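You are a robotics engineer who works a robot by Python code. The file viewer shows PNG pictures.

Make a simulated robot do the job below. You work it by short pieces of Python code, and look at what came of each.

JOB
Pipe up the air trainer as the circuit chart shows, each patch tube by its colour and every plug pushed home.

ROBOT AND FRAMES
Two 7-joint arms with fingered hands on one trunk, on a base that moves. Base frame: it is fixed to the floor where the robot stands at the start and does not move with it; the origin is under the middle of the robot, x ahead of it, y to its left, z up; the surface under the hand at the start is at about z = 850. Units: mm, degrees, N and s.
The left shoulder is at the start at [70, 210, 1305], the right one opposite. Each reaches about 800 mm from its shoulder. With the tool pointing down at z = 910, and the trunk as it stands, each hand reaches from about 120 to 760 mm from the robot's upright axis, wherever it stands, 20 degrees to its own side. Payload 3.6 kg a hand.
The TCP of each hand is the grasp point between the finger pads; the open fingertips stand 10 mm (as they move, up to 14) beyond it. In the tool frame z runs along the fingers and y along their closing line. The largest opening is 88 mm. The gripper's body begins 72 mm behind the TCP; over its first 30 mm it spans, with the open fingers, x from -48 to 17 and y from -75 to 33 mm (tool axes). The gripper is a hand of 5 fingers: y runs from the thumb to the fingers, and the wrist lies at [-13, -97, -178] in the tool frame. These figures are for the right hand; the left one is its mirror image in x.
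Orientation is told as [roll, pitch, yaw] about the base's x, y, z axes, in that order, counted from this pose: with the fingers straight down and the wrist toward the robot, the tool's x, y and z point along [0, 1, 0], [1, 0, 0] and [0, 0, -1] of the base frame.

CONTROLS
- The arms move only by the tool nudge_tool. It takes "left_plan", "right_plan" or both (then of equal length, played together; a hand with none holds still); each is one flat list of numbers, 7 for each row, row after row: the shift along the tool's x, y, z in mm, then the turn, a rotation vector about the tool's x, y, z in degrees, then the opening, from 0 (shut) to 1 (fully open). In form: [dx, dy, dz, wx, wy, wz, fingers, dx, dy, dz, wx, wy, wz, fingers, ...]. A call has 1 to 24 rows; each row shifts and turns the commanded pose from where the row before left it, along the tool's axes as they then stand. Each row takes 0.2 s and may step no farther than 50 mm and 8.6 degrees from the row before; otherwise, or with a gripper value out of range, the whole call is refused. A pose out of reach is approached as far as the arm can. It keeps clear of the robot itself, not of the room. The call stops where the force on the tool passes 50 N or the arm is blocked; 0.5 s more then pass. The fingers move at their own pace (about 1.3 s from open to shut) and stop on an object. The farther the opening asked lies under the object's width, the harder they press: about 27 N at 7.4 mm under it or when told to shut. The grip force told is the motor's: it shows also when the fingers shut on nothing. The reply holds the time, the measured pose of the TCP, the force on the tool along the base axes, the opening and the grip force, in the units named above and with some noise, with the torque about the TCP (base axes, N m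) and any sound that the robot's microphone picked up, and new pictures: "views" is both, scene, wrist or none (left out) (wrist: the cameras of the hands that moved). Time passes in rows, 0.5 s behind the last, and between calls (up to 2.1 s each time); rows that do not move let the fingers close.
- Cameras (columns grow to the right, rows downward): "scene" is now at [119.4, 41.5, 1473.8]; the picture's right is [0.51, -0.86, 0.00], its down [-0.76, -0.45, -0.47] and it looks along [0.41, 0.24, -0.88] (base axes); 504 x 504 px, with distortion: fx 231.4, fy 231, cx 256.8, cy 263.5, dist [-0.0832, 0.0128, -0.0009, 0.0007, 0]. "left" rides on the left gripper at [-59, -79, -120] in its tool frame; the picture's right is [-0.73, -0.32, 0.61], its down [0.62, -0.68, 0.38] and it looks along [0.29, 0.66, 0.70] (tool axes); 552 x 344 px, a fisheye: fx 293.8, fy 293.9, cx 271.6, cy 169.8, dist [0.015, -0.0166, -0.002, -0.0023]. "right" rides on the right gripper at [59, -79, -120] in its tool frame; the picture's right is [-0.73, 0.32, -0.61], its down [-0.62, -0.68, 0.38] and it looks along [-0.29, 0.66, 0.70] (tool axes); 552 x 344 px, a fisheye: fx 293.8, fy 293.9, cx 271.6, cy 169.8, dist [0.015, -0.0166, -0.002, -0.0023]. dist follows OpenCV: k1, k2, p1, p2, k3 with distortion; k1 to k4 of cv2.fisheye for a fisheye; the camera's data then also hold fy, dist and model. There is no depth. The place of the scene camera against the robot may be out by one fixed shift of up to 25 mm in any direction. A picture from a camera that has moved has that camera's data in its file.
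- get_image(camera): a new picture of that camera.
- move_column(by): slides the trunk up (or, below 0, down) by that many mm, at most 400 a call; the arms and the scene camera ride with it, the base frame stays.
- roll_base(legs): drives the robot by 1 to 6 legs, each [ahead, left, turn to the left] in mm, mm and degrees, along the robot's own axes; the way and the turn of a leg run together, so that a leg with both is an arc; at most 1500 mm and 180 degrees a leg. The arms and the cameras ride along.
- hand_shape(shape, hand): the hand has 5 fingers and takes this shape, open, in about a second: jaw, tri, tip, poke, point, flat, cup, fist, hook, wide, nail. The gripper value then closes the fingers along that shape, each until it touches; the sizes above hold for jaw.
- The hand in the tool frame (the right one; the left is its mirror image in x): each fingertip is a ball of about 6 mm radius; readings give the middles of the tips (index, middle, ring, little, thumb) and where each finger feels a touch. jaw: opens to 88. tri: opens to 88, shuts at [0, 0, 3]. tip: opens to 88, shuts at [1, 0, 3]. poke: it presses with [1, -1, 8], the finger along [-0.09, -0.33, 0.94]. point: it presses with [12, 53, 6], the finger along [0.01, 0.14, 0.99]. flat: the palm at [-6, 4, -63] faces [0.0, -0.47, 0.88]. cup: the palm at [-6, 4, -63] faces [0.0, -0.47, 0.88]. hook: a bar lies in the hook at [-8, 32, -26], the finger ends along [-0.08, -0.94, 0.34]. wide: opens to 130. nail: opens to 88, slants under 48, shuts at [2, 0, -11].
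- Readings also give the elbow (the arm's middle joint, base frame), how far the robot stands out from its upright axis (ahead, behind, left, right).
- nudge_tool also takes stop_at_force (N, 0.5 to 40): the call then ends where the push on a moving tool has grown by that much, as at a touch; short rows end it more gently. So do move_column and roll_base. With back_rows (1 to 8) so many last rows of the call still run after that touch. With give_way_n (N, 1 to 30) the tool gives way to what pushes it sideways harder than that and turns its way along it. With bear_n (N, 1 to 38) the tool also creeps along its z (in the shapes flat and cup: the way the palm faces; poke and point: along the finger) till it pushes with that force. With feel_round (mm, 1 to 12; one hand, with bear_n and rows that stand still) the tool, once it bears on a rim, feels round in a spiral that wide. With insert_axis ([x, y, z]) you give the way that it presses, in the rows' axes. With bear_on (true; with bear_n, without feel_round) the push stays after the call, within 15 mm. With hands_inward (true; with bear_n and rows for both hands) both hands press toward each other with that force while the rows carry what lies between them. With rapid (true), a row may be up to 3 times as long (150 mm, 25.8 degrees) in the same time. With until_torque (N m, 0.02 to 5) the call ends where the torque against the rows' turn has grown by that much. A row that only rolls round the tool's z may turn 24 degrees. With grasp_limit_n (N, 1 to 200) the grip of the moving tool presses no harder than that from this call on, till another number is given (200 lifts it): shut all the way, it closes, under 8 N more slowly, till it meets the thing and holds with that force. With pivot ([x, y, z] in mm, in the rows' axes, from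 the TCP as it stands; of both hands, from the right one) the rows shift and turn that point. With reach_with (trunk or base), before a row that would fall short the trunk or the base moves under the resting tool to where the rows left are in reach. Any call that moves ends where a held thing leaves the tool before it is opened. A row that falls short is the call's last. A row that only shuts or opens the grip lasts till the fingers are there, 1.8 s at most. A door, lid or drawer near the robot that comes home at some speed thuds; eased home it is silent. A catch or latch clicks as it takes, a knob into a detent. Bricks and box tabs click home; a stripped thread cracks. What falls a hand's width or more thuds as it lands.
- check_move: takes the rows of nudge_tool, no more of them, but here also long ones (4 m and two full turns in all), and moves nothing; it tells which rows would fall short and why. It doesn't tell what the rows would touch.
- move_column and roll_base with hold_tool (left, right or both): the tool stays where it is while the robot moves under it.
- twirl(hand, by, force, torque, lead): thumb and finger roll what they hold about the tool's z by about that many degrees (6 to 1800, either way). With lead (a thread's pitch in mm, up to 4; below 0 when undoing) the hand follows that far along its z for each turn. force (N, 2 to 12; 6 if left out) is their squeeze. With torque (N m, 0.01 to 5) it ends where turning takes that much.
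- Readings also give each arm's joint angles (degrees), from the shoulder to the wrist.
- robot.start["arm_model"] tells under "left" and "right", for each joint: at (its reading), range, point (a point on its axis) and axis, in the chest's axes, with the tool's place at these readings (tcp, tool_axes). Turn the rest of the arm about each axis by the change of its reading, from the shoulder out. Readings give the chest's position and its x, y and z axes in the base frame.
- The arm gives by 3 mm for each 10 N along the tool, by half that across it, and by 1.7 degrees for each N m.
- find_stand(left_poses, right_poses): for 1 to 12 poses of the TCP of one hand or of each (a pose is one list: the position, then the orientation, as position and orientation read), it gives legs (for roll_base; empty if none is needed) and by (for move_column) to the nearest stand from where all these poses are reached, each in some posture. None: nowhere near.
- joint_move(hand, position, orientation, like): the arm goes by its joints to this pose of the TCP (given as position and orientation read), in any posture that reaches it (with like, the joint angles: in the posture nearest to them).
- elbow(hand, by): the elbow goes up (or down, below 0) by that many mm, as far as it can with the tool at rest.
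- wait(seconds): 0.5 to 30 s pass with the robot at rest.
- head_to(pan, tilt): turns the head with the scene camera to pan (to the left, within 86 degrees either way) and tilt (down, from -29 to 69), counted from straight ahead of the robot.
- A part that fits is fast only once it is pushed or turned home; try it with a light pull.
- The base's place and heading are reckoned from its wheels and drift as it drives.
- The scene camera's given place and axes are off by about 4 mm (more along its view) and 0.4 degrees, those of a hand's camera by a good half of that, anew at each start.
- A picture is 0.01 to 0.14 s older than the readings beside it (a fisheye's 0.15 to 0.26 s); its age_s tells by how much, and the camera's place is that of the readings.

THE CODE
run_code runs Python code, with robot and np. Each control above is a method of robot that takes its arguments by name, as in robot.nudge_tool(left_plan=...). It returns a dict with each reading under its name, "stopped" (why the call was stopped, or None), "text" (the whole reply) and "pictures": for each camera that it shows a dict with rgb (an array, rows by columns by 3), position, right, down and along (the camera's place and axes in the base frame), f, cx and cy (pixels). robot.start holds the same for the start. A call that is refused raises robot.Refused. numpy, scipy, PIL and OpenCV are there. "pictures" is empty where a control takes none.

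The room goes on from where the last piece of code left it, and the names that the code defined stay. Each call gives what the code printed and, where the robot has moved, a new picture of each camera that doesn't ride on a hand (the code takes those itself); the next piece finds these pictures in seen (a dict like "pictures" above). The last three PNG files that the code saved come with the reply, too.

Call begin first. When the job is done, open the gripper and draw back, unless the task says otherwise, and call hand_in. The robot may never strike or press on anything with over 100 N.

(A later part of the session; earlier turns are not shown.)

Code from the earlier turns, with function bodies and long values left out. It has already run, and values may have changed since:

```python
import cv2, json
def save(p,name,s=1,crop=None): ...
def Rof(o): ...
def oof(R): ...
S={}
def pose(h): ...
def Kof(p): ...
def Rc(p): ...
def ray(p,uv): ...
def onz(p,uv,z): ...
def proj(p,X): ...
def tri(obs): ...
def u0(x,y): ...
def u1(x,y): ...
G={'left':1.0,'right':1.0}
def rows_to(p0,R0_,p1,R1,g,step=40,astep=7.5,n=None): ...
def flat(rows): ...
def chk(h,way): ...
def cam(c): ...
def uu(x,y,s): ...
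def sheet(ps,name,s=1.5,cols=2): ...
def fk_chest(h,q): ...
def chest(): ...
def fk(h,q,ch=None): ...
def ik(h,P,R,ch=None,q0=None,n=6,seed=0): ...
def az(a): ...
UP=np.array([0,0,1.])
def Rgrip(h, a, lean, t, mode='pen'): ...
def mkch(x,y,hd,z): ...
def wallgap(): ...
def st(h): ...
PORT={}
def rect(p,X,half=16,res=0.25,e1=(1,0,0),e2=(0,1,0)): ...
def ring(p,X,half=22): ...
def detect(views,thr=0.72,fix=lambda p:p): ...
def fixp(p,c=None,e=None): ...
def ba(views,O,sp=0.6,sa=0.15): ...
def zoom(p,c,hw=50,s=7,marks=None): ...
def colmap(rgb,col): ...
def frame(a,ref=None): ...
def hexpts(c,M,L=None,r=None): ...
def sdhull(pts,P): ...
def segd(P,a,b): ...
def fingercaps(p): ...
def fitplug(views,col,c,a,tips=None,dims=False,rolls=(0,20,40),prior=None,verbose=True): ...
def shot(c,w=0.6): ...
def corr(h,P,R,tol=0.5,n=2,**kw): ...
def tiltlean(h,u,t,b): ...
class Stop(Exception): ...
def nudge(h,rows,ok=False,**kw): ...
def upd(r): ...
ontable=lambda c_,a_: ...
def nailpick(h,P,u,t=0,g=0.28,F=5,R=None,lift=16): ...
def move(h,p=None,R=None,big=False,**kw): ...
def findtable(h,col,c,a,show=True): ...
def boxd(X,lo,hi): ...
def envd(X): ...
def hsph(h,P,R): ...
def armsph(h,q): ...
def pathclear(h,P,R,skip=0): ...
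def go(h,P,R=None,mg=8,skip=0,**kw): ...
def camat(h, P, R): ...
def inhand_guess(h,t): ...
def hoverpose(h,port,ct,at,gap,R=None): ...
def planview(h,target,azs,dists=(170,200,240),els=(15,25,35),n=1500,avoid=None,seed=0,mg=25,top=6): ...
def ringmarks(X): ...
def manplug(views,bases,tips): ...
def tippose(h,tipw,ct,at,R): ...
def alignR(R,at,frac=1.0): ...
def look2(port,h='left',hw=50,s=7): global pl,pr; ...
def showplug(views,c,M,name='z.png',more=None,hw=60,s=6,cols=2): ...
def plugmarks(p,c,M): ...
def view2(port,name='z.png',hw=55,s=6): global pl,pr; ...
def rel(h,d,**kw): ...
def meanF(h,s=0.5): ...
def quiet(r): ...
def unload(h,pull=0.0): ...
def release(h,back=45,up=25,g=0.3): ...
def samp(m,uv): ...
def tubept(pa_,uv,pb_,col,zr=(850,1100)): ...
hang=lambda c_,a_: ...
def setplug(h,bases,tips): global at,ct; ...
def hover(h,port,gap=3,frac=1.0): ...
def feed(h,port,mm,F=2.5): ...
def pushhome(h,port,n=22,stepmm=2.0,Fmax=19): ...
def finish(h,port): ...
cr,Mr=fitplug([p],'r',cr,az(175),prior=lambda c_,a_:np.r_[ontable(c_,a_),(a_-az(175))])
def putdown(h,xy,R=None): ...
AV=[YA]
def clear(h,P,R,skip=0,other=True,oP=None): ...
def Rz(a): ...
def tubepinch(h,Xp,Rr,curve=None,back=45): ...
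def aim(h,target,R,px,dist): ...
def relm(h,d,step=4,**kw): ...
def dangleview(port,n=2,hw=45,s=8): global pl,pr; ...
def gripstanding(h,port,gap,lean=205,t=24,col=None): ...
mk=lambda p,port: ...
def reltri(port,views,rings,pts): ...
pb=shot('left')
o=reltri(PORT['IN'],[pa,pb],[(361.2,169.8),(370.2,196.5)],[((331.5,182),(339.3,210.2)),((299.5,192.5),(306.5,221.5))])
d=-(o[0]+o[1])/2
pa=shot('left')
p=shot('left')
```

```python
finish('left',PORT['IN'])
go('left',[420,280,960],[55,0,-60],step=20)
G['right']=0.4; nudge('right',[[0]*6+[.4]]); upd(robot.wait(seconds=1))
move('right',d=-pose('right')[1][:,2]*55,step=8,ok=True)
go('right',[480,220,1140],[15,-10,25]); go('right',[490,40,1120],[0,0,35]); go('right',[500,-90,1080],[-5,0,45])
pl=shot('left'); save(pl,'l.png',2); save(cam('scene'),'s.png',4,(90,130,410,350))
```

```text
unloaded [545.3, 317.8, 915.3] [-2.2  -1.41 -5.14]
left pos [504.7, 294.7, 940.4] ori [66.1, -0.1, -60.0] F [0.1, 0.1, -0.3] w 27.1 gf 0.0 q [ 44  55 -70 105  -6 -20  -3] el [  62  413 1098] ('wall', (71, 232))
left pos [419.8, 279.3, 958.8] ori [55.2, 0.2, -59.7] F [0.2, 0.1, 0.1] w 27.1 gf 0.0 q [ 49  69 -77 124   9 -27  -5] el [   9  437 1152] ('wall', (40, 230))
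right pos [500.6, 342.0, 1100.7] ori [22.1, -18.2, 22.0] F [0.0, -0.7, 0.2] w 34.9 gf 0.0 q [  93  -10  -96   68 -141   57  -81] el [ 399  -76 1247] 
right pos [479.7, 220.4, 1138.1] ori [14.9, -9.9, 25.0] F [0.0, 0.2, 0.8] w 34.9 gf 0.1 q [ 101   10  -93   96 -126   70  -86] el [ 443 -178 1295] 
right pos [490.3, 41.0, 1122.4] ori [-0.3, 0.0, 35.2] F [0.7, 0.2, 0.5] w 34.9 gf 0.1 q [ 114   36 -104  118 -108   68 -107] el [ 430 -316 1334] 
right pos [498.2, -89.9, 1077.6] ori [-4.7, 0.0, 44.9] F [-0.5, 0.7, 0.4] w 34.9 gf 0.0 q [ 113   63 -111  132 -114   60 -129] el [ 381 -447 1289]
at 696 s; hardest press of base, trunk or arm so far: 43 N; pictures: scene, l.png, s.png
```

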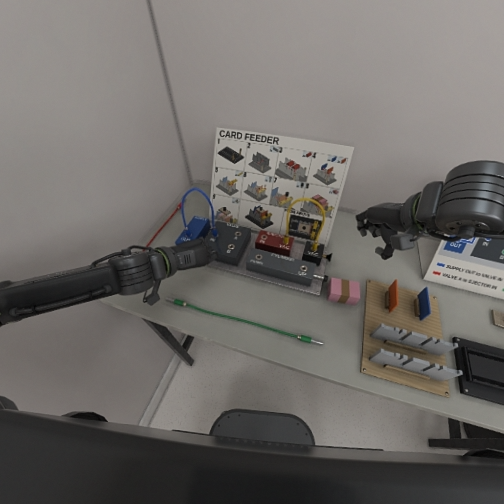

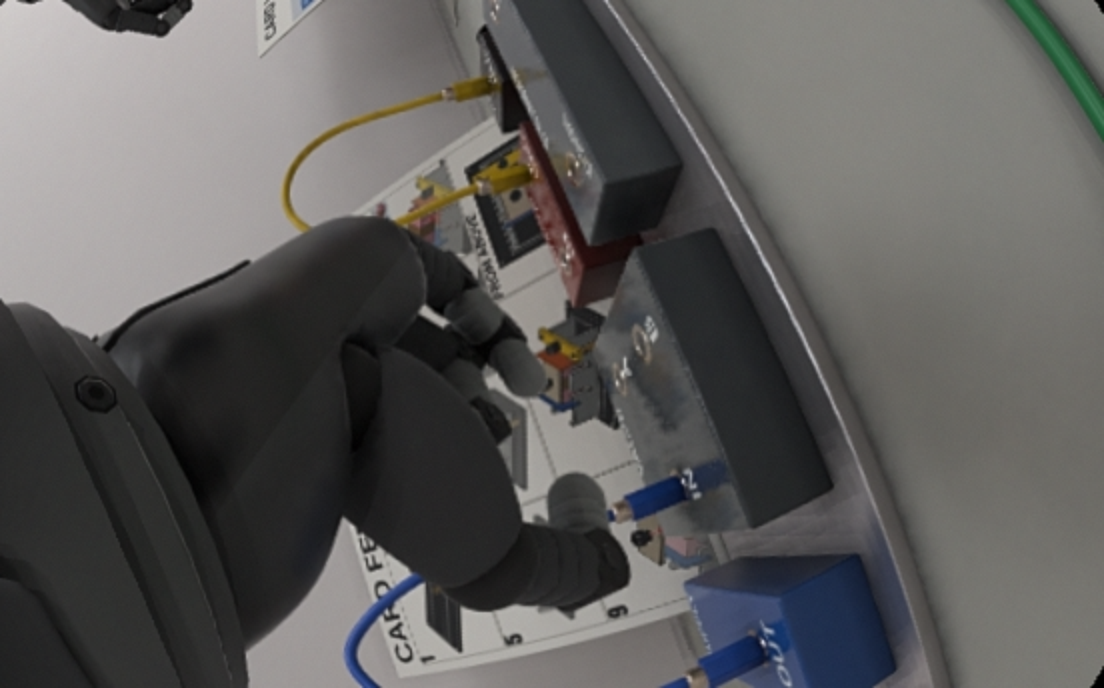

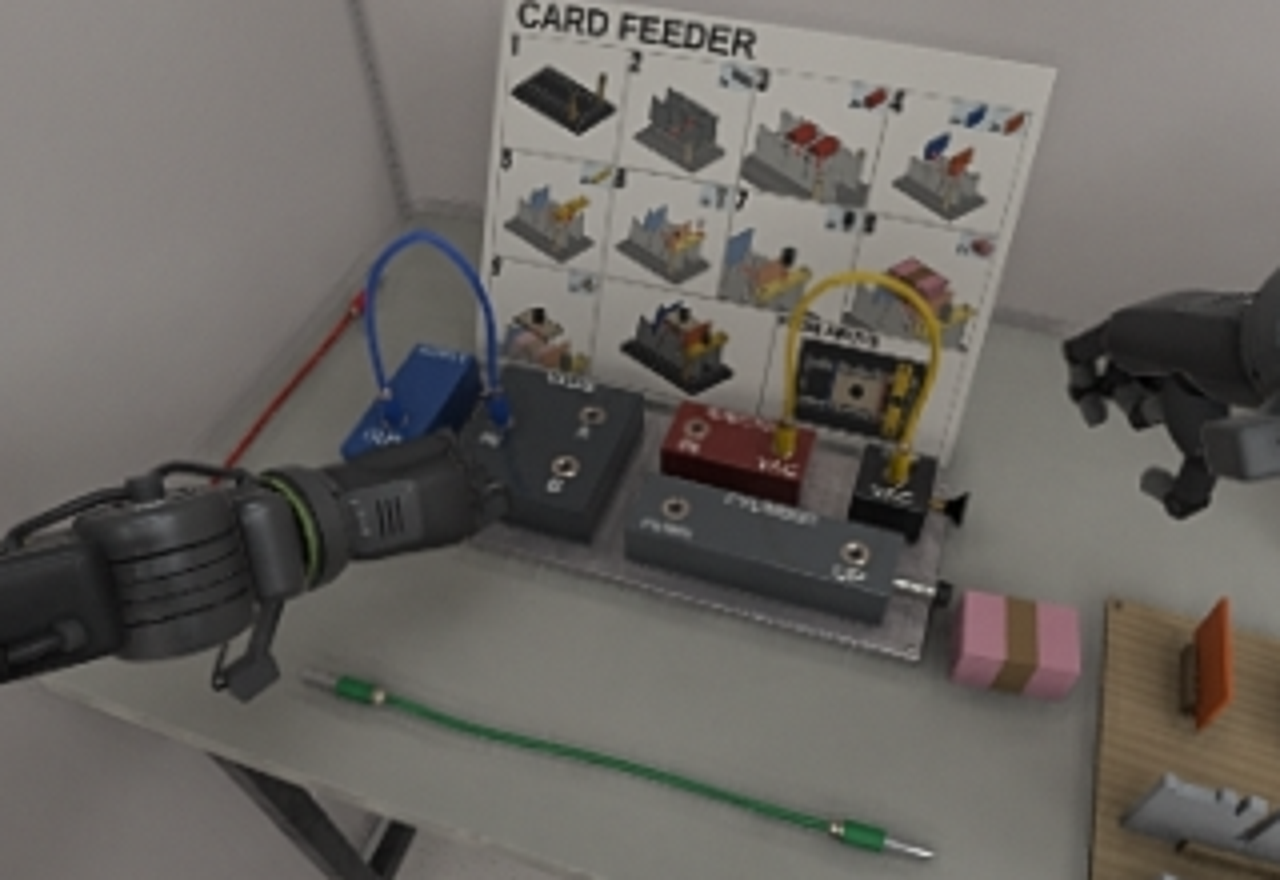

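```python
AV[1]=np.array([PORT[n]+UP*z for n in('OUT','IN') for z in range(10,170,20)]+[(PORT['OUT']+PORT['IN'])/2+UP*170])
go('left',[370,330,960],[5,0,-5]); go('left',[310,420,935],[0,0,55])
go('left',[275,495,900],[0,0,85],step=15)
c,M,u=findtable('left','r',cr,az(183))
print(clear('left',np.r_[c[:2],846],Rof([0,0,88])))
```

```text
left pos [371.0, 332.6, 960.1] ori [5.2, -0.2, -5.1] F [-0.5, 0.1, -0.2] w 27.1 gf 0.0 q [ 53  73 -67 121  53 -53  28] el [   0  440 1174] ('wall', (36, 188))
left pos [311.0, 419.4, 936.5] ori [0.0, 0.4, 55.2] F [1.1, 0.2, -0.7] w 27.1 gf 0.0 q [ 47  78 -67 123  35 -75  89] el [ -27  442 1179] ('wall', (31, 175))
left pos [273.9, 493.4, 897.3] ori [-0.2, 0.0, 84.8] F [0.1, 0.3, 0.4] w 27.1 gf 0.1 q [ 49  76 -74 110  36 -80 109] el [ -24  445 1179] ('wall', (29, 124))
fit cost 0.0020 c [310.13 512.31 856.5 ] a [-0.99 -0.12 -0.06] az -173.2 el -3.4 dims [26.    6.94]
model base px [335.4 199.8] tip px [306.4 233.6]
{'table': -8.0, 'trainer': 76.47126751161183, 'card': 234.76782857425997, 'wall': 31.54187096549947, 'back': 377.7918157753671, 'pink': 462.5870305422603, 'board': 521.0768828753149, 'chart': 751.765140978309, 'other': 462.02325410083097, 'tubes': 106.63763410427876}
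at 704 s; hardest press of base, trunk or arm so far: 43 N; pictures: scene, z.png
```

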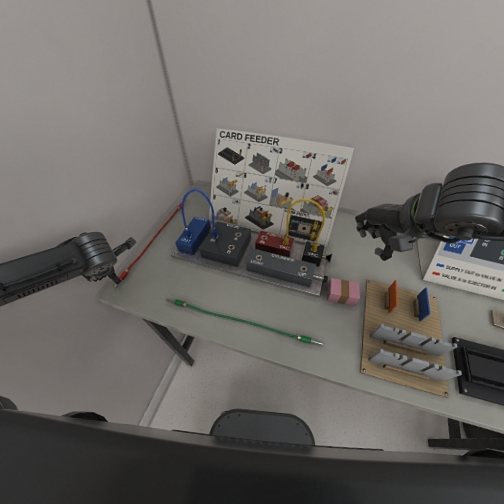

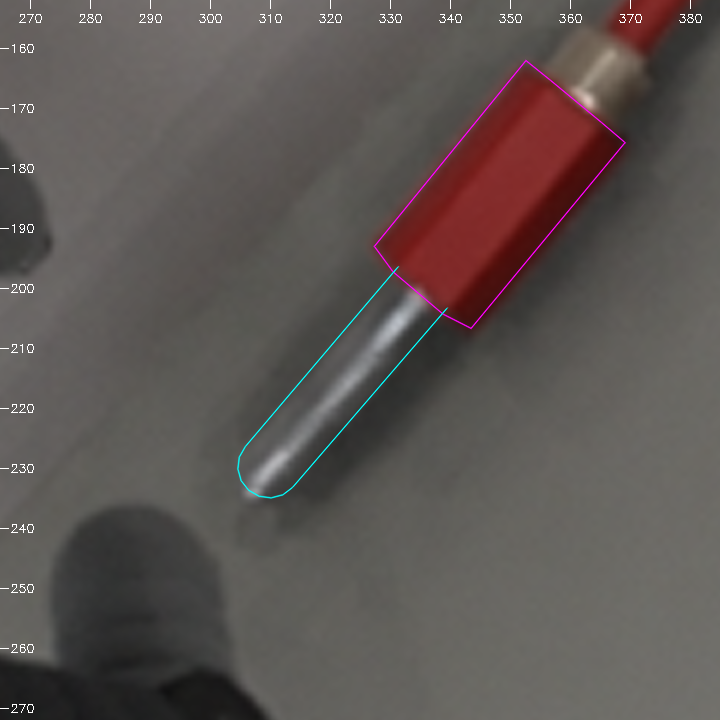

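```python
Rp=Rof([0,0,93])
move('left',[308,511,875],Rp,step=6,stop_at_force=3)
nailpick('left',c,u,R=Rp,g=0.26,F=5)
```

```text
left pos [307.5, 511.7, 875.9] ori [-0.1, 0.0, 92.8] F [0.5, 1.2, 0.8] w 27.1 gf 0.0 q [ 63  68 -89  97  40 -81 115] el [  32  441 1170] ('wall', (40, 115))
  >> stopped in row 6 (left hand): the force on the tool changed by as much as was asked
left pos [308.0, 513.8, 846.0] ori [0.1, 0.2, 93.2] F [0.5, 0.5, 1.8] w 23.2 gf 0.1 q [ 60  65 -89  93  39 -78 116] el [  38  434 1158] ('wall', (47, 113))
tips world [[309.39 530.54 856.74]
 [311.16 495.19 857.76]]
left pos [308.0, 512.0, 844.9] ori [0.1, 0.2, 93.2] F [-1.3, -0.9, 1.9] w 10.7 gf 5.0 q [ 60  65 -89  92  39 -78 116] el [  38  434 1158] ('wall', (47, 113))
[[-3.3, 8.5, -11.1], [7.5, -1.3, -48.2], [21.7, -4.3, -54.1], [30.7, -5.4, -58.6], [-1.8, -13.2, -12.5]]
left pos [307.9, 514.7, 858.4] ori [0.1, 0.4, 93.2] F [0.1, 0.3, 0.0] w 9.1 gf 4.8 q [ 61  66 -88  95  39 -79 115] el [  34  439 1166] ('wall', (41, 113))
[[-2.9, 8.7, -10.3], [7.5, -1.3, -48.2], [21.7, -4.3, -54.1], [30.7, -5.4, -58.6], [-3.1, -12.6, -12.4]]
at 717 s; hardest press of base, trunk or arm so far: 43 N; pictures: scene, n.png
```

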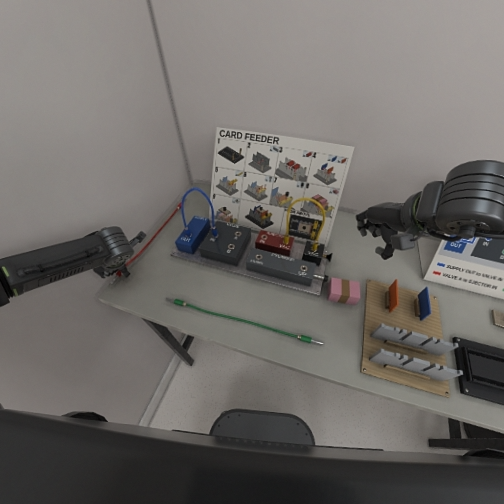

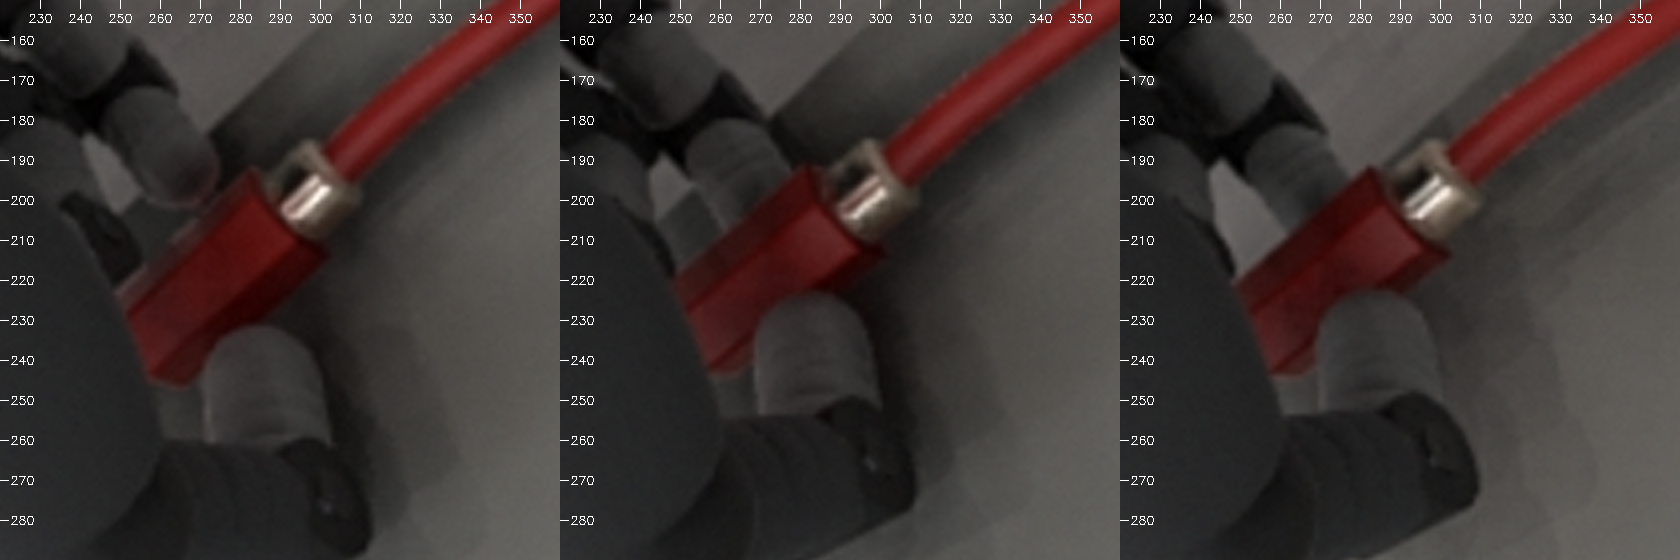

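```python
move('left',d=[0,-6,16],step=8)
go('left',[290,430,880],Rp,step=12); go('left',[350,340,885],Rp,step=12); go('left',[392,262,875],Rp,step=12)
h='left'; R=pose(h)[1]; tp=np.array(S[h+'_fingertips']); mid=(tp[0]+tp[4])/2; P=np.r_[396,258,857.5]-R@mid
move(h,P+[0,0,8],R,step=8,quiet=True); move(h,P-[0,0,3],R,step=3,stop_at_force=1.5)
G[h]=0.5; nudge(h,[[0]*6+[.5]]); upd(robot.wait(seconds=1)); p0=shot(h)
move(h,d=[0,0,20],step=4,ok=True); p1=shot(h); move(h,d=[0,0,35],step=8,ok=True); p2=shot(h)
sheet([p0,p1,p2],'q.png',1.4)
```

```text
left pos [308.1, 506.8, 876.1] ori [0.2, 0.3, 93.2] F [0.3, 0.4, 1.0] w 9.0 gf 4.7 q [ 65  68 -91  97  41 -81 116] el [  32  442 1177] ('wall', (39, 118))
left pos [290.5, 430.5, 879.8] ori [-0.1, -0.3, 92.9] F [0.3, -0.4, -0.5] w 9.2 gf 4.6 q [  94   62 -131  113   46  -81  139] el [  66  444 1230] ('wall', (40, 196))
left pos [350.7, 340.7, 884.9] ori [-0.4, 0.1, 93.0] F [-0.4, 1.2, -0.2] w 8.1 gf 4.9 q [ 100   39 -137  110   61  -81  154] el [ 176  392 1257] ('wall', (105, 292))
left pos [390.9, 263.3, 875.4] ori [0.4, 0.2, 93.0] F [0.8, -0.2, -0.9] w 8.0 gf 4.9 q [  97   22 -134  102   71  -82  159] el [ 243  334 1251] ('wall', (172, 374))
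  >> stopped in row 4 (left hand): the force on the tool changed by as much as was asked
left pos [392.4, 261.1, 844.2] ori [0.4, 0.3, 93.0] F [1.1, -0.2, 0.7] w 9.5 gf 5.2 q [  95   18 -139   98   71  -76  161] el [ 257  313 1244] ('wall', (194, 376))
left pos [392.5, 260.8, 863.4] ori [0.4, 0.2, 92.9] F [0.0, 0.5, 0.3] w 44.4 gf 0.1 q [  97   19 -138  100   72  -78  160] el [ 253  319 1255] ('wall', (188, 376))
left pos [393.7, 261.1, 899.6] ori [0.4, 0.2, 93.0] F [0.4, 0.2, 0.5] w 44.4 gf 0.1 q [ 104   19 -140  105   77  -77  159] el [ 250  318 1292] ('wall', (188, 376))
at 736 s; hardest press of base, trunk or arm so far: 43 N; pictures: scene, q.png
```

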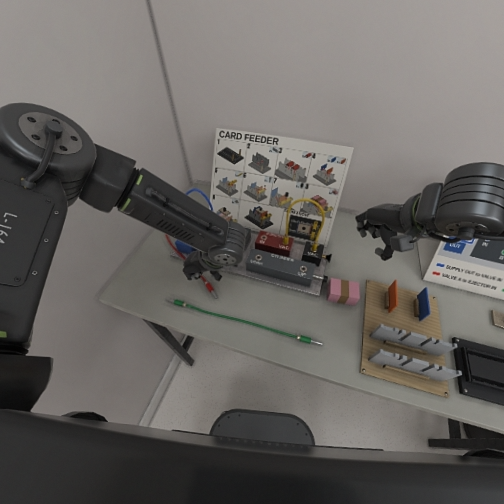

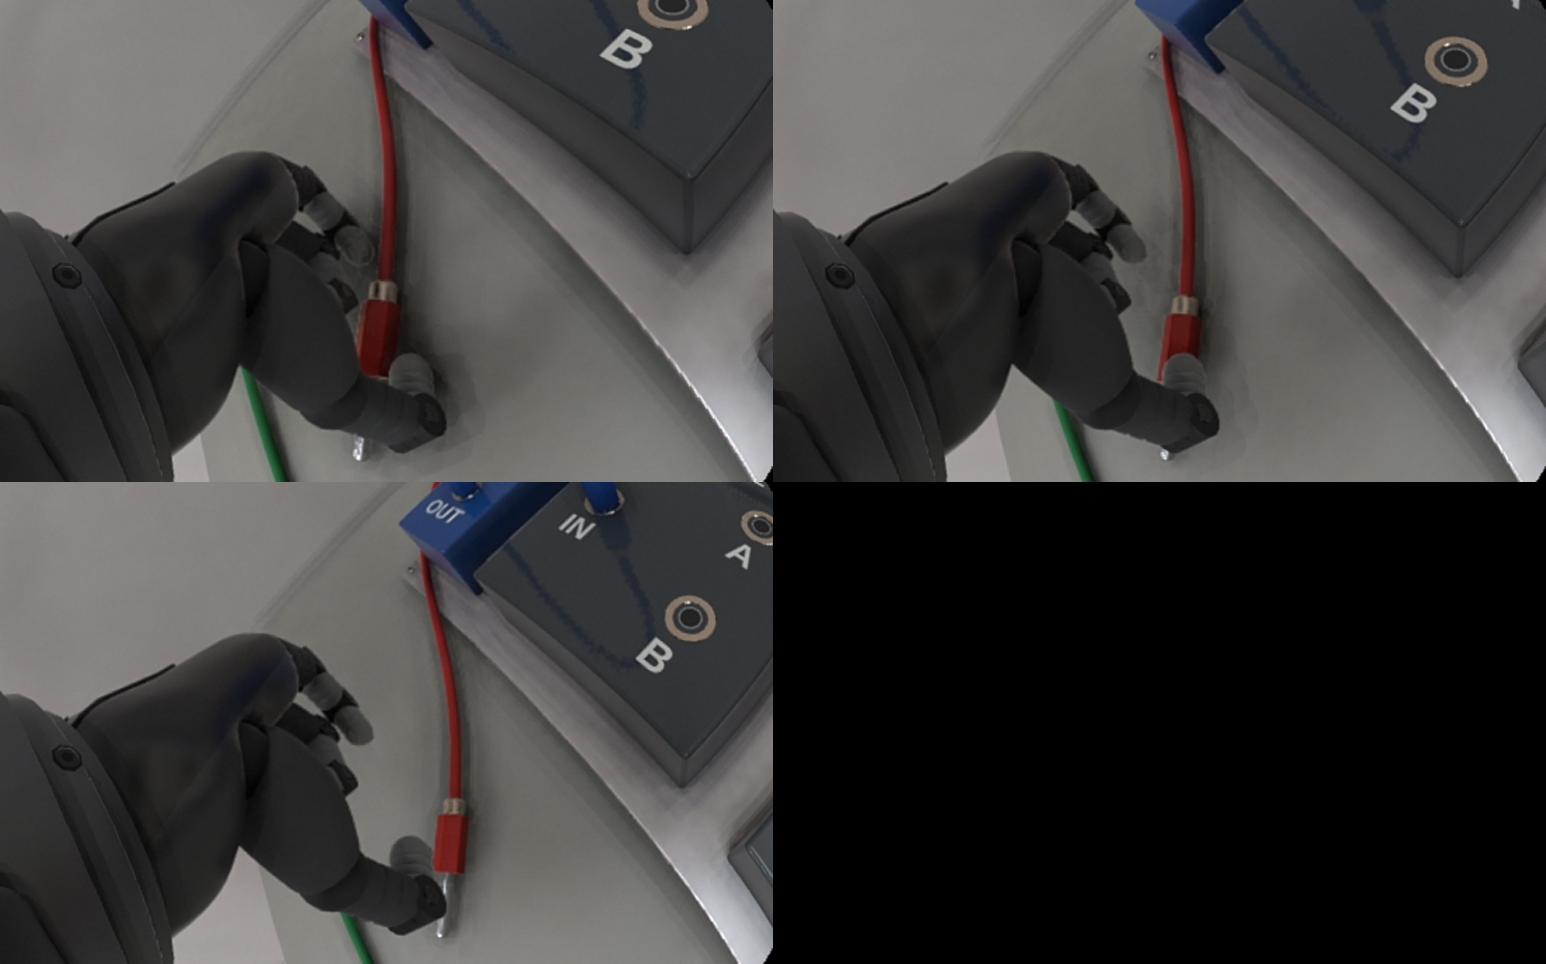

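```python
cb=onz(p2,uu(450,843-482,1.4),856.5); tb=onz(p2,uu(441,937-482,1.4),854); print(cb,tb)
go('left',[385,265,920],[0,0,30]); go('left',[400,280,900],[0,0,-30])
c,M,u=findtable('left','r',cb,(tb-cb)/np.linalg.norm(tb-cb))
Rp=Rgrip('left',u,UP,12); print(oof(Rp),{k:round(v) for k,v in clear('left',np.r_[c[:2],846],Rp).items()})
go('left',c+[0,0,30],Rp)
nailpick('left',c-u*2,u,t=12,F=5,g=0.27)
```

```text
[387.   249.46 856.5 ] [364.24 212.69 854.  ]
left pos [384.9, 264.5, 921.0] ori [0.0, -0.3, 29.8] F [-0.2, -0.3, -0.4] w 44.4 gf 0.1 q [ 104   46 -137  124   33  -62  113] el [ 146  414 1277] ('wall', (80, 303))
left pos [398.6, 279.9, 900.1] ori [-0.2, 0.0, -29.8] F [0.0, -1.4, -1.5] w 44.4 gf 0.3 q [ 108   50 -145  107   86  -10    4] el [ 121  422 1278] ('wall', (69, 194))
fit cost 0.0029 c [388.31 250.17 856.5 ] a [-0.49 -0.87 -0.06] az -119.6 el -3.3 dims [26.    6.93]
model base px [375.5 193.2] tip px [413.1 164.1]
[-12.     0.   -29.64] {'table': -8, 'trainer': 28, 'card': 179, 'wall': 187, 'back': 353, 'pink': 292, 'board': 374, 'chart': 592, 'other': 357, 'tubes': 101}
left pos [388.2, 249.7, 887.0] ori [-11.5, 0.2, -29.9] F [0.7, 0.0, 1.2] w 44.4 gf 0.1 q [  95   55 -130  104  113  -19  -21] el [ 106  431 1228] ('wall', (58, 193))
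  >> stopped in row 6 (left hand): the force on the tool changed by as much as was asked
left pos [390.2, 250.9, 845.6] ori [-12.0, 0.3, -29.6] F [0.3, 0.2, 0.8] w 23.6 gf 0.0 q [  85   53 -124   98  112  -18  -24] el [ 116  427 1198] ('wall', (63, 192))
tips world [[406.26 242.41 856.74]
 [374.64 260.44 857.22]]
left pos [390.9, 250.6, 844.5] ori [-12.0, 0.2, -29.6] F [-0.5, -0.6, 3.0] w 10.5 gf 5.3 q [  85   53 -124   98  112  -18  -24] el [ 112  426 1196] ('wall', (64, 192))
[[-3.0, 10.0, -10.6], [6.8, -2.9, -48.2], [20.7, -5.9, -53.0], [31.6, -6.8, -57.2], [-1.6, -14.2, -12.4]]
left pos [389.3, 249.7, 859.4] ori [-12.0, 0.2, -29.6] F [0.4, 0.4, -0.4] w 10.1 gf 4.3 q [  88   54 -125  100  111  -19  -22] el [ 110  429 1208] ('wall', (61, 193))
[[-3.0, 10.0, -10.6], [6.8, -2.9, -48.2], [21.4, -5.3, -54.0], [32.0, -5.2, -57.9], [-2.7, -12.7, -12.4]]
at 755 s; hardest press of base, trunk or arm so far: 43 N; pictures: scene, z.png, n.png
```

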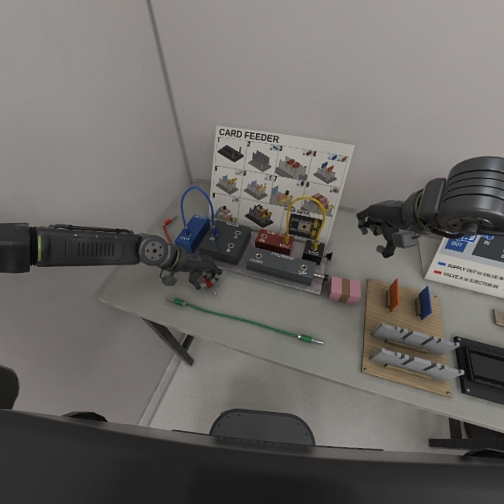

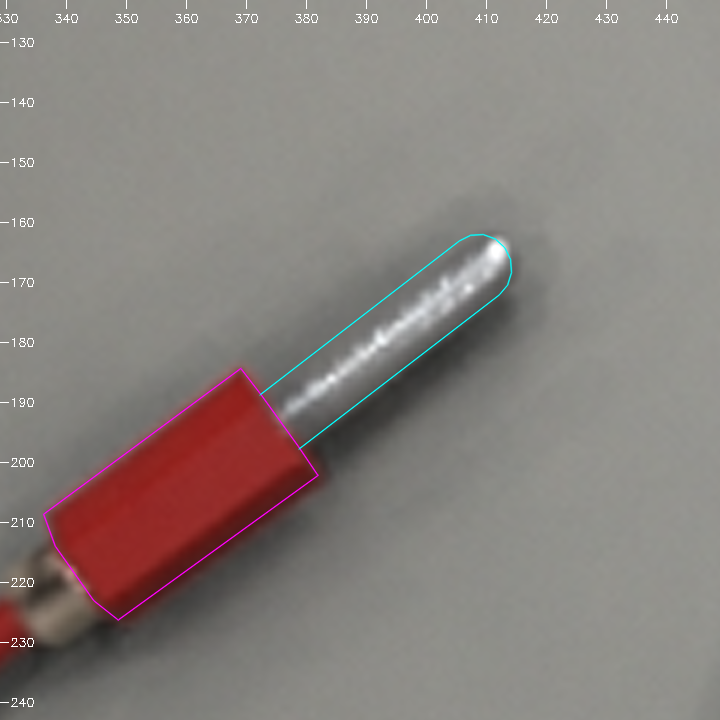

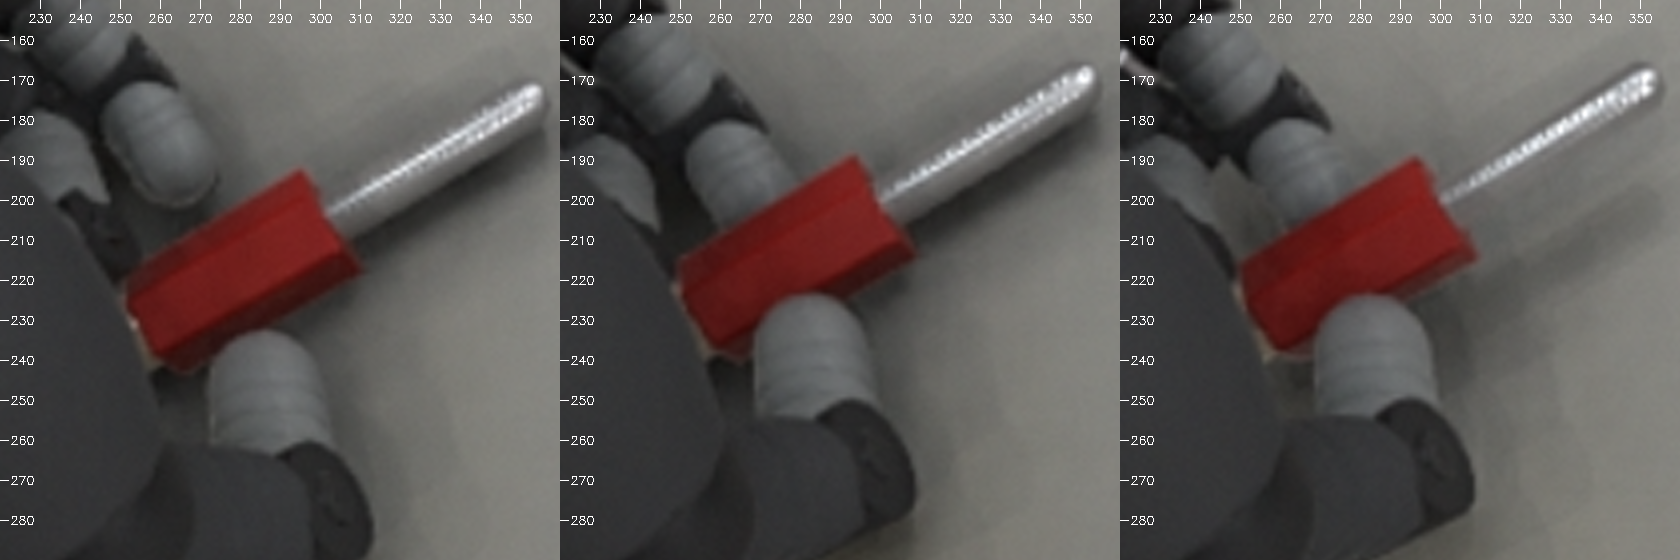

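```python
move('left',d=[0,0,22],step=8)
for P,o in [([355,235,915],[5,0,-40]),([370,175,945],[30,0,-50]),([380,60,950],[50,0,-55]),([400,-15,940],[58,0,-58])]:
    r=go('left',P,o,step=10,astep=4,stop_at_force=3.5)
    if r['stopped']: break
save(shot('left'),'l.png',1.5); save(cam('scene'),'s.png',4,(90,130,410,350))
```

```text
left pos [389.2, 250.7, 880.8] ori [-11.9, 0.2, -29.6] F [-0.5, 0.5, -0.7] w 10.1 gf 5.1 q [  91   56 -125  103  109  -22  -19] el [ 104  431 1218] ('wall', (58, 192))
left pos [353.5, 235.2, 916.9] ori [4.8, 0.0, -39.9] F [0.2, 0.0, -0.6] w 9.7 gf 5.2 q [  95   64 -123  122   66  -28    6] el [  61  443 1225] ('wall', (41, 232))
left pos [371.6, 174.0, 942.1] ori [30.1, -0.2, -50.1] F [-0.3, -0.3, -0.8] w 9.7 gf 4.9 q [  84   57 -113  136   22  -48   26] el [  99  432 1198] ('wall', (56, 325))
left pos [379.8, 60.2, 951.7] ori [50.0, -0.1, -55.0] F [-0.1, 0.5, -0.9] w 9.7 gf 4.6 q [  74   30 -113  137   -3  -80   32] el [ 208  351 1138] ('wall', (150, 453))
left pos [398.9, -15.3, 939.0] ori [58.2, 0.1, -57.9] F [1.2, -0.5, -0.4] w 9.6 gf 4.8 q [ 43  18 -93 126 -19 -81   3] el [ 171  275 1005] ('wall', (222, 531))
at 772 s; hardest press of base, trunk or arm so far: 43 N; pictures: scene, l.png, s.png
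```

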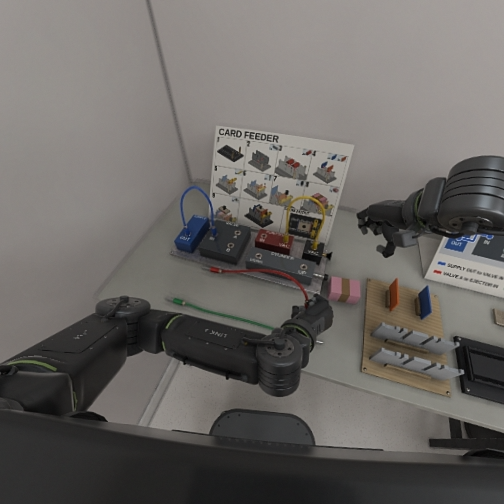

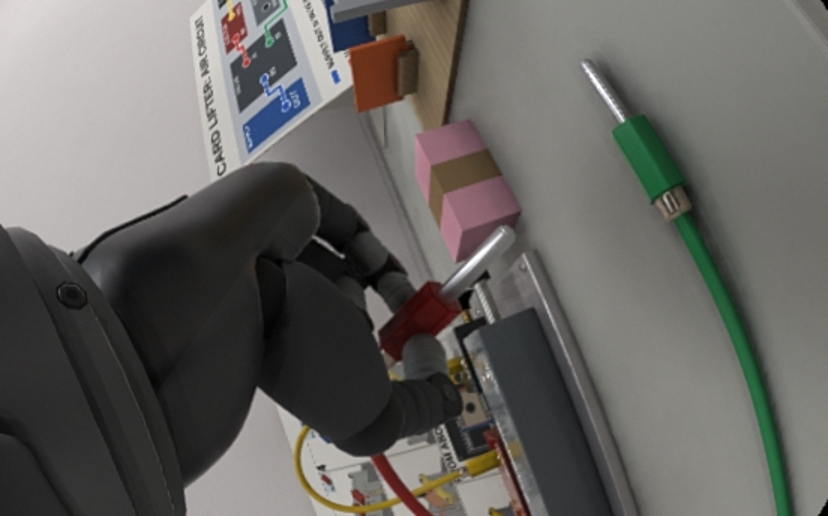

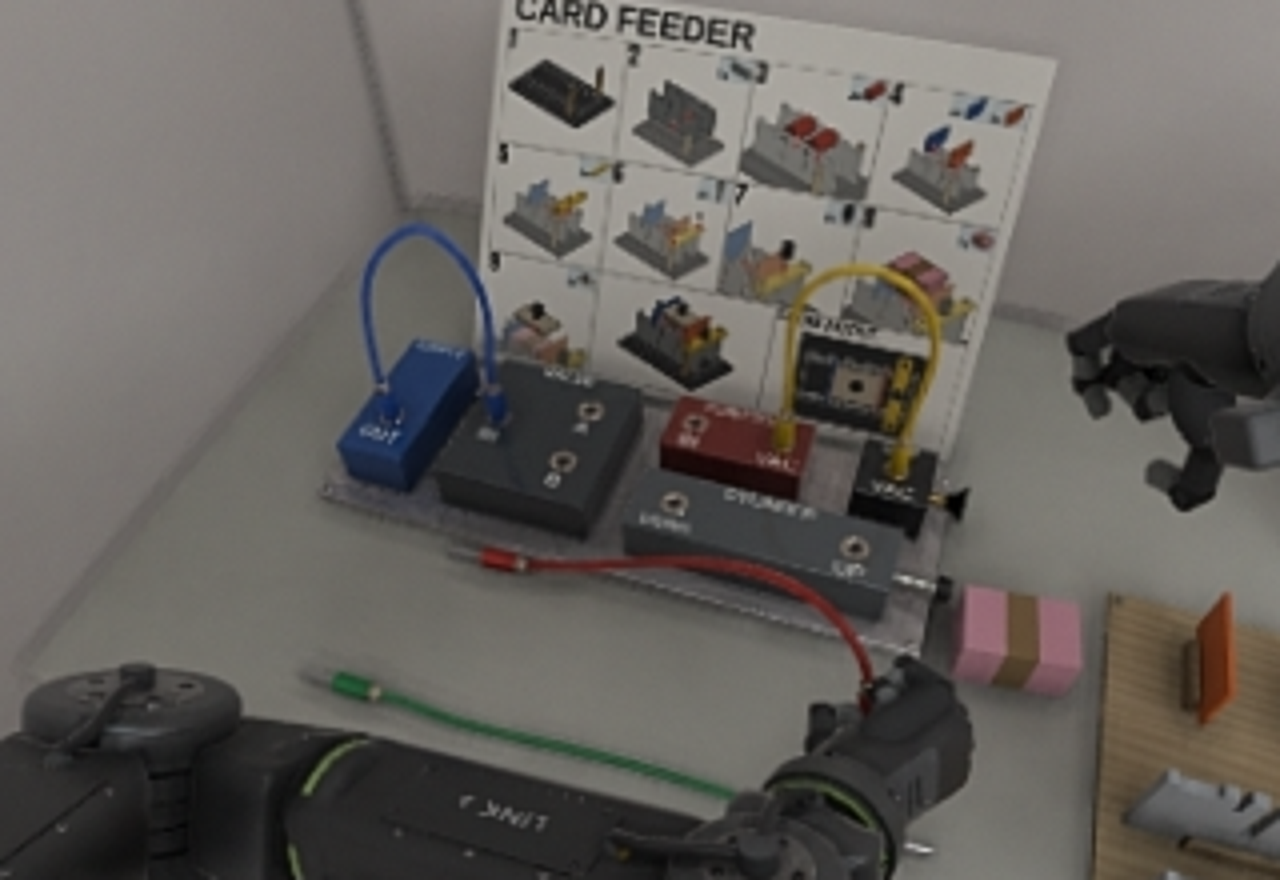

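```python
G['right']=0.35; nudge('right',[[0]*6+[.35]])
go('right',[515,-30,1095],[-10,0,40]); go('right',[515,90,1075],[-10,0,35]); pa=shot('right')
go('right',[450,90,1050],[-10,0,35]); pb=shot('right')
def tubescan(pa_,pb_,col,ys,xr,zr):
    out=[]; ma=cv2.GaussianBlur(colmap(pa_['rgb'],col),(0,0),1.2); mb=cv2.GaussianBlur(colmap(pb_['rgb'],col),(0,0),1.2)
    xx,zz=np.meshgrid(np.arange(*xr,.7),np.arange(*zr,.7))
    for y in ys:
        X=np.c_[xx.ravel(),np.full(xx.size,y),zz.ravel()][:32000]; v=np.minimum(samp(ma,proj(pa_,X)),200)*samp(mb,proj(pb_,X)).clip(0); k=v>v.max()*.85
        out.append(X[k].mean(0)); print(out[-1],round(float(v.max()**.5)),X[k].std(0).round(1))
    return out
TP_=tubescan(pa,pb,'r',[250,220,190,160,130,100,70,40],(410,485),(852,985))
sheet([zoom(p,(140,180),170,2,[(proj(p,TP_),(0,255,255))])[0] for p in(pa,pb)],'z.png',1)
```

```text
right pos [514.4, -32.8, 1094.6] ori [-9.9, 0.1, 39.8] F [0.2, -0.1, 0.3] w 31.9 gf 0.0 q [ 114   46 -108  124 -115   69 -118] el [ 419 -370 1316] 
right pos [515.3, 90.9, 1075.9] ori [-10.0, 0.0, 35.4] F [0.4, 0.9, -0.4] w 31.9 gf 0.0 q [ 110   20 -109  105 -114   70 -107] el [ 440 -234 1326] 
right pos [450.6, 91.5, 1049.6] ori [-10.0, 0.0, 34.9] F [0.1, 0.1, 0.4] w 31.9 gf 0.0 q [ 116   14 -116  115 -115   69  -90] el [ 428 -208 1352] 
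[439.15 250.   877.15] 84 [1.3 0.  3.8]
[448.91 220.   868.41] 64 [1.1 0.  3.4]
[448.43 190.   888.36] 67 [1.3 0.  3.6]
[448.94 160.   908.82] 69 [1.3 0.  3.7]
[448.15 130.   930.05] 69 [1.2 0.  3.6]
[446.37 100.   948.84] 66 [1.3 0.  3.7]
[442.23  70.   963.36] 67 [1.3 0.  3.5]
[435.24  40.   968.55] 70 [0.5 0.  1.4]
at 779 s; hardest press of base, trunk or arm so far: 43 N; pictures: scene, z.png
```

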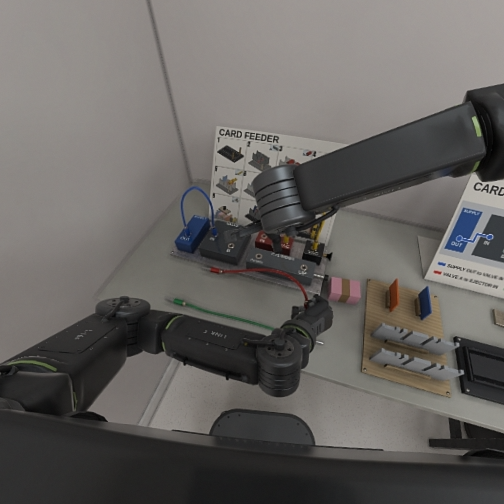

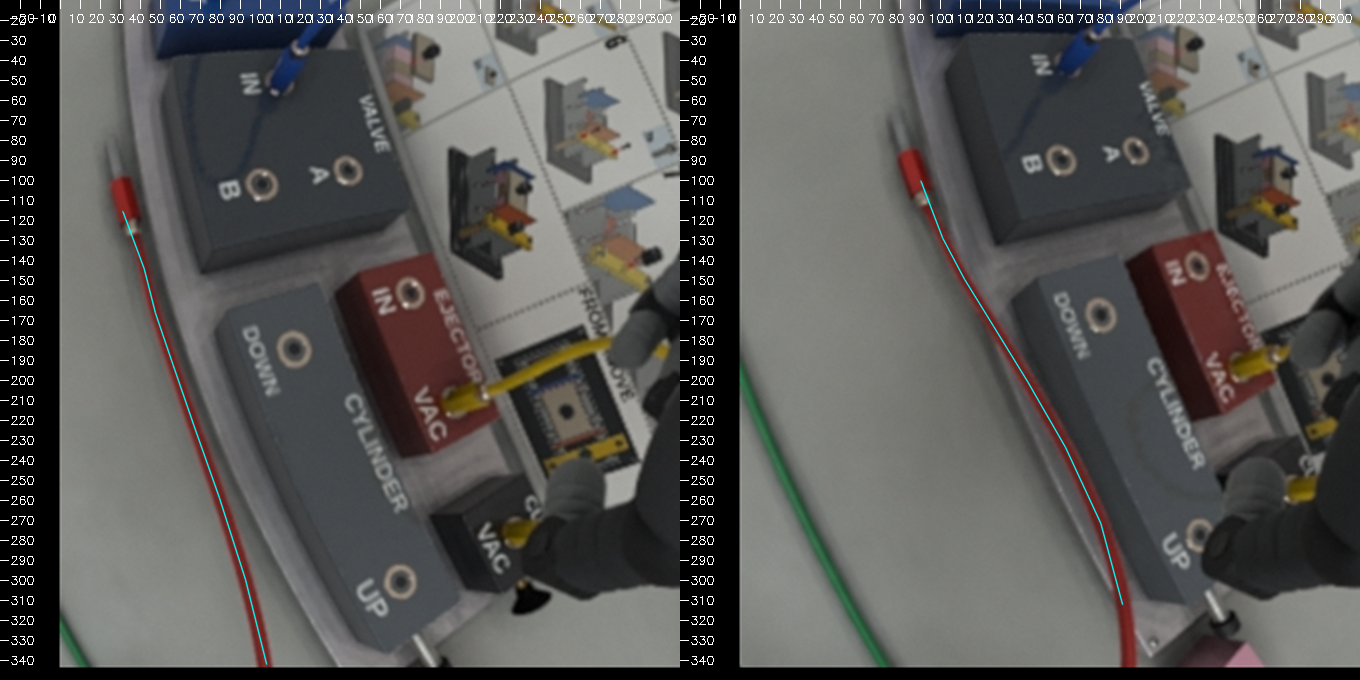

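```python
Xp=TP_[5]*.8+TP_[4]*.2; a=TP_[4]-TP_[6]; a/=np.linalg.norm(a); Rr=Rz(12)@Rgrip('right',a,UP,24)
tubepinch('right',Xp,Rr,TP_[1:])
```

```text
[447.02 103.41 932.26] [-4.92  0.    6.36] {'table': 78, 'trainer': 42, 'card': 197, 'wall': 400, 'back': 322, 'pink': 139, 'board': 209, 'chart': 423, 'other': 53, 'tubes': 103}
right pos [447.5, 108.9, 976.8] ori [-4.8, -0.3, 6.1] F [-0.2, 0.7, 0.8] w 31.9 gf 0.0 q [ 110    0 -124  104 -111   74  -58] el [ 416 -132 1317] 
right pos [448.1, 104.3, 932.1] ori [-5.1, -0.3, 6.1] F [-0.9, 0.3, 1.1] w 31.9 gf 0.0 q [ 105   -1 -127  102 -116   73  -55] el [ 423 -123 1291] 
[2.8, 4.1, -9.5] [1.9, -10.5, -11.1] None
at 788 s; hardest press of base, trunk or arm so far: 43 N; pictures: scene, n.png
```

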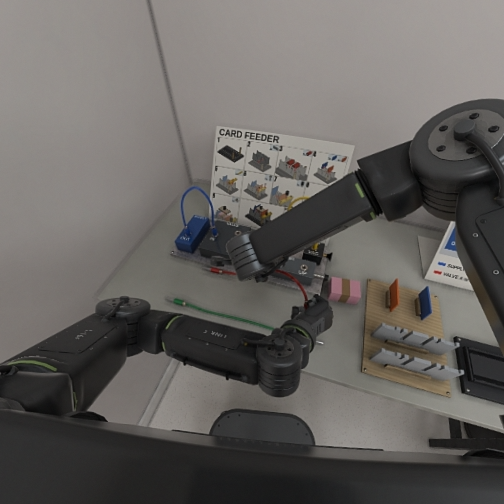

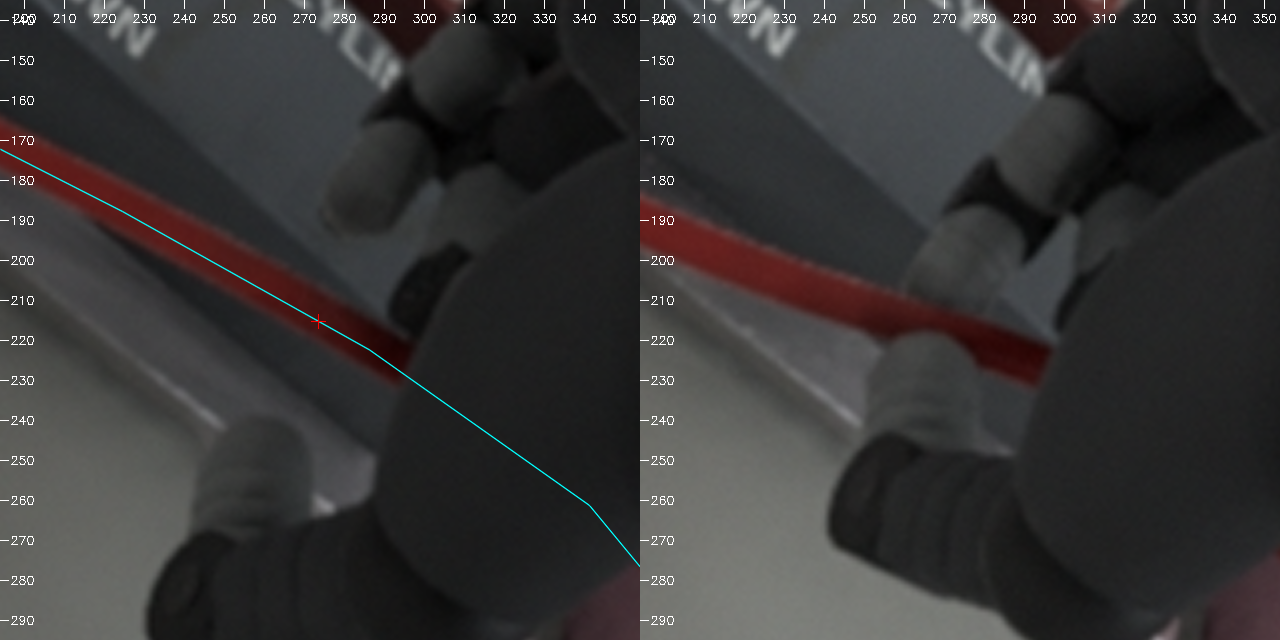

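```python
go('right',[445,100,1000],Rr,step=12); go('right',[428,65,1055],[8,0,15],step=12,astep=3)
G['left']=0.45; nudge('left',[[0]*6+[.45]]); upd(robot.wait(seconds=1))
move('left',d=az(212)*35,step=8,ok=True)
Rh=Rof([12,-8,16])
go('right',[470,140,1125],Rh,step=10); go('right',[580,195,1130],Rh,step=8)
G['left']=0.33
go('left',[400,80,945],[58,0,-58]); go('left',[470,200,1000],[55,0,-35],step=25)
upd(robot.wait(seconds=2))
pl=shot('left'); pr=shot('right',0); sheet([pl,pr],'q.png',2,1)
```

```text
right pos [444.9, 99.7, 1002.0] ori [-4.8, -0.2, 6.6] F [-0.2, -0.2, 0.2] w 0.0 gf 4.3 q [ 114    2 -122  108 -108   75  -60] el [ 415 -144 1342] 
right pos [428.0, 64.2, 1054.2] ori [8.0, 0.5, 15.2] F [-1.2, -1.0, -1.7] w 0.0 gf 5.2 q [ 120   20 -119  126 -116   66  -58] el [ 422 -242 1369] 
left pos [369.8, -34.4, 940.4] ori [58.0, 0.1, -57.9] F [0.7, -0.1, -0.3] w 39.2 gf 0.0 q [ 29  16 -86 128 -27 -81  -7] el [123 242 964] ('wall', (250, 545))
right pos [470.3, 138.8, 1126.3] ori [12.4, -8.2, 15.5] F [0.0, -0.4, -0.9] w 0.0 gf 4.9 q [ 124   14 -114  112 -115   64  -64] el [ 407 -215 1387] 
right pos [579.4, 195.6, 1129.8] ori [12.0, -8.2, 16.1] F [0.0, -0.2, -0.8] w 0.0 gf 4.6 q [ 115    7 -114   80 -108   55  -88] el [ 421 -167 1347] 
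left pos [402.3, 82.0, 942.8] ori [58.0, 0.0, -58.0] F [-0.3, 0.0, -0.4] w 27.7 gf 0.1 q [ 28  35 -71 133 -14 -64 -11] el [ 73 329 996] ('wall', (156, 434))
left pos [468.9, 200.1, 1001.0] ori [55.1, 0.2, -34.9] F [0.0, 0.5, 0.2] w 28.4 gf 0.1 q [ 37  34 -56 126  -1 -78  -9] el [ 115  343 1024] ('wall', (147, 389))
at 814 s; hardest press of base, trunk or arm so far: 43 N; pictures: scene, q.png
```

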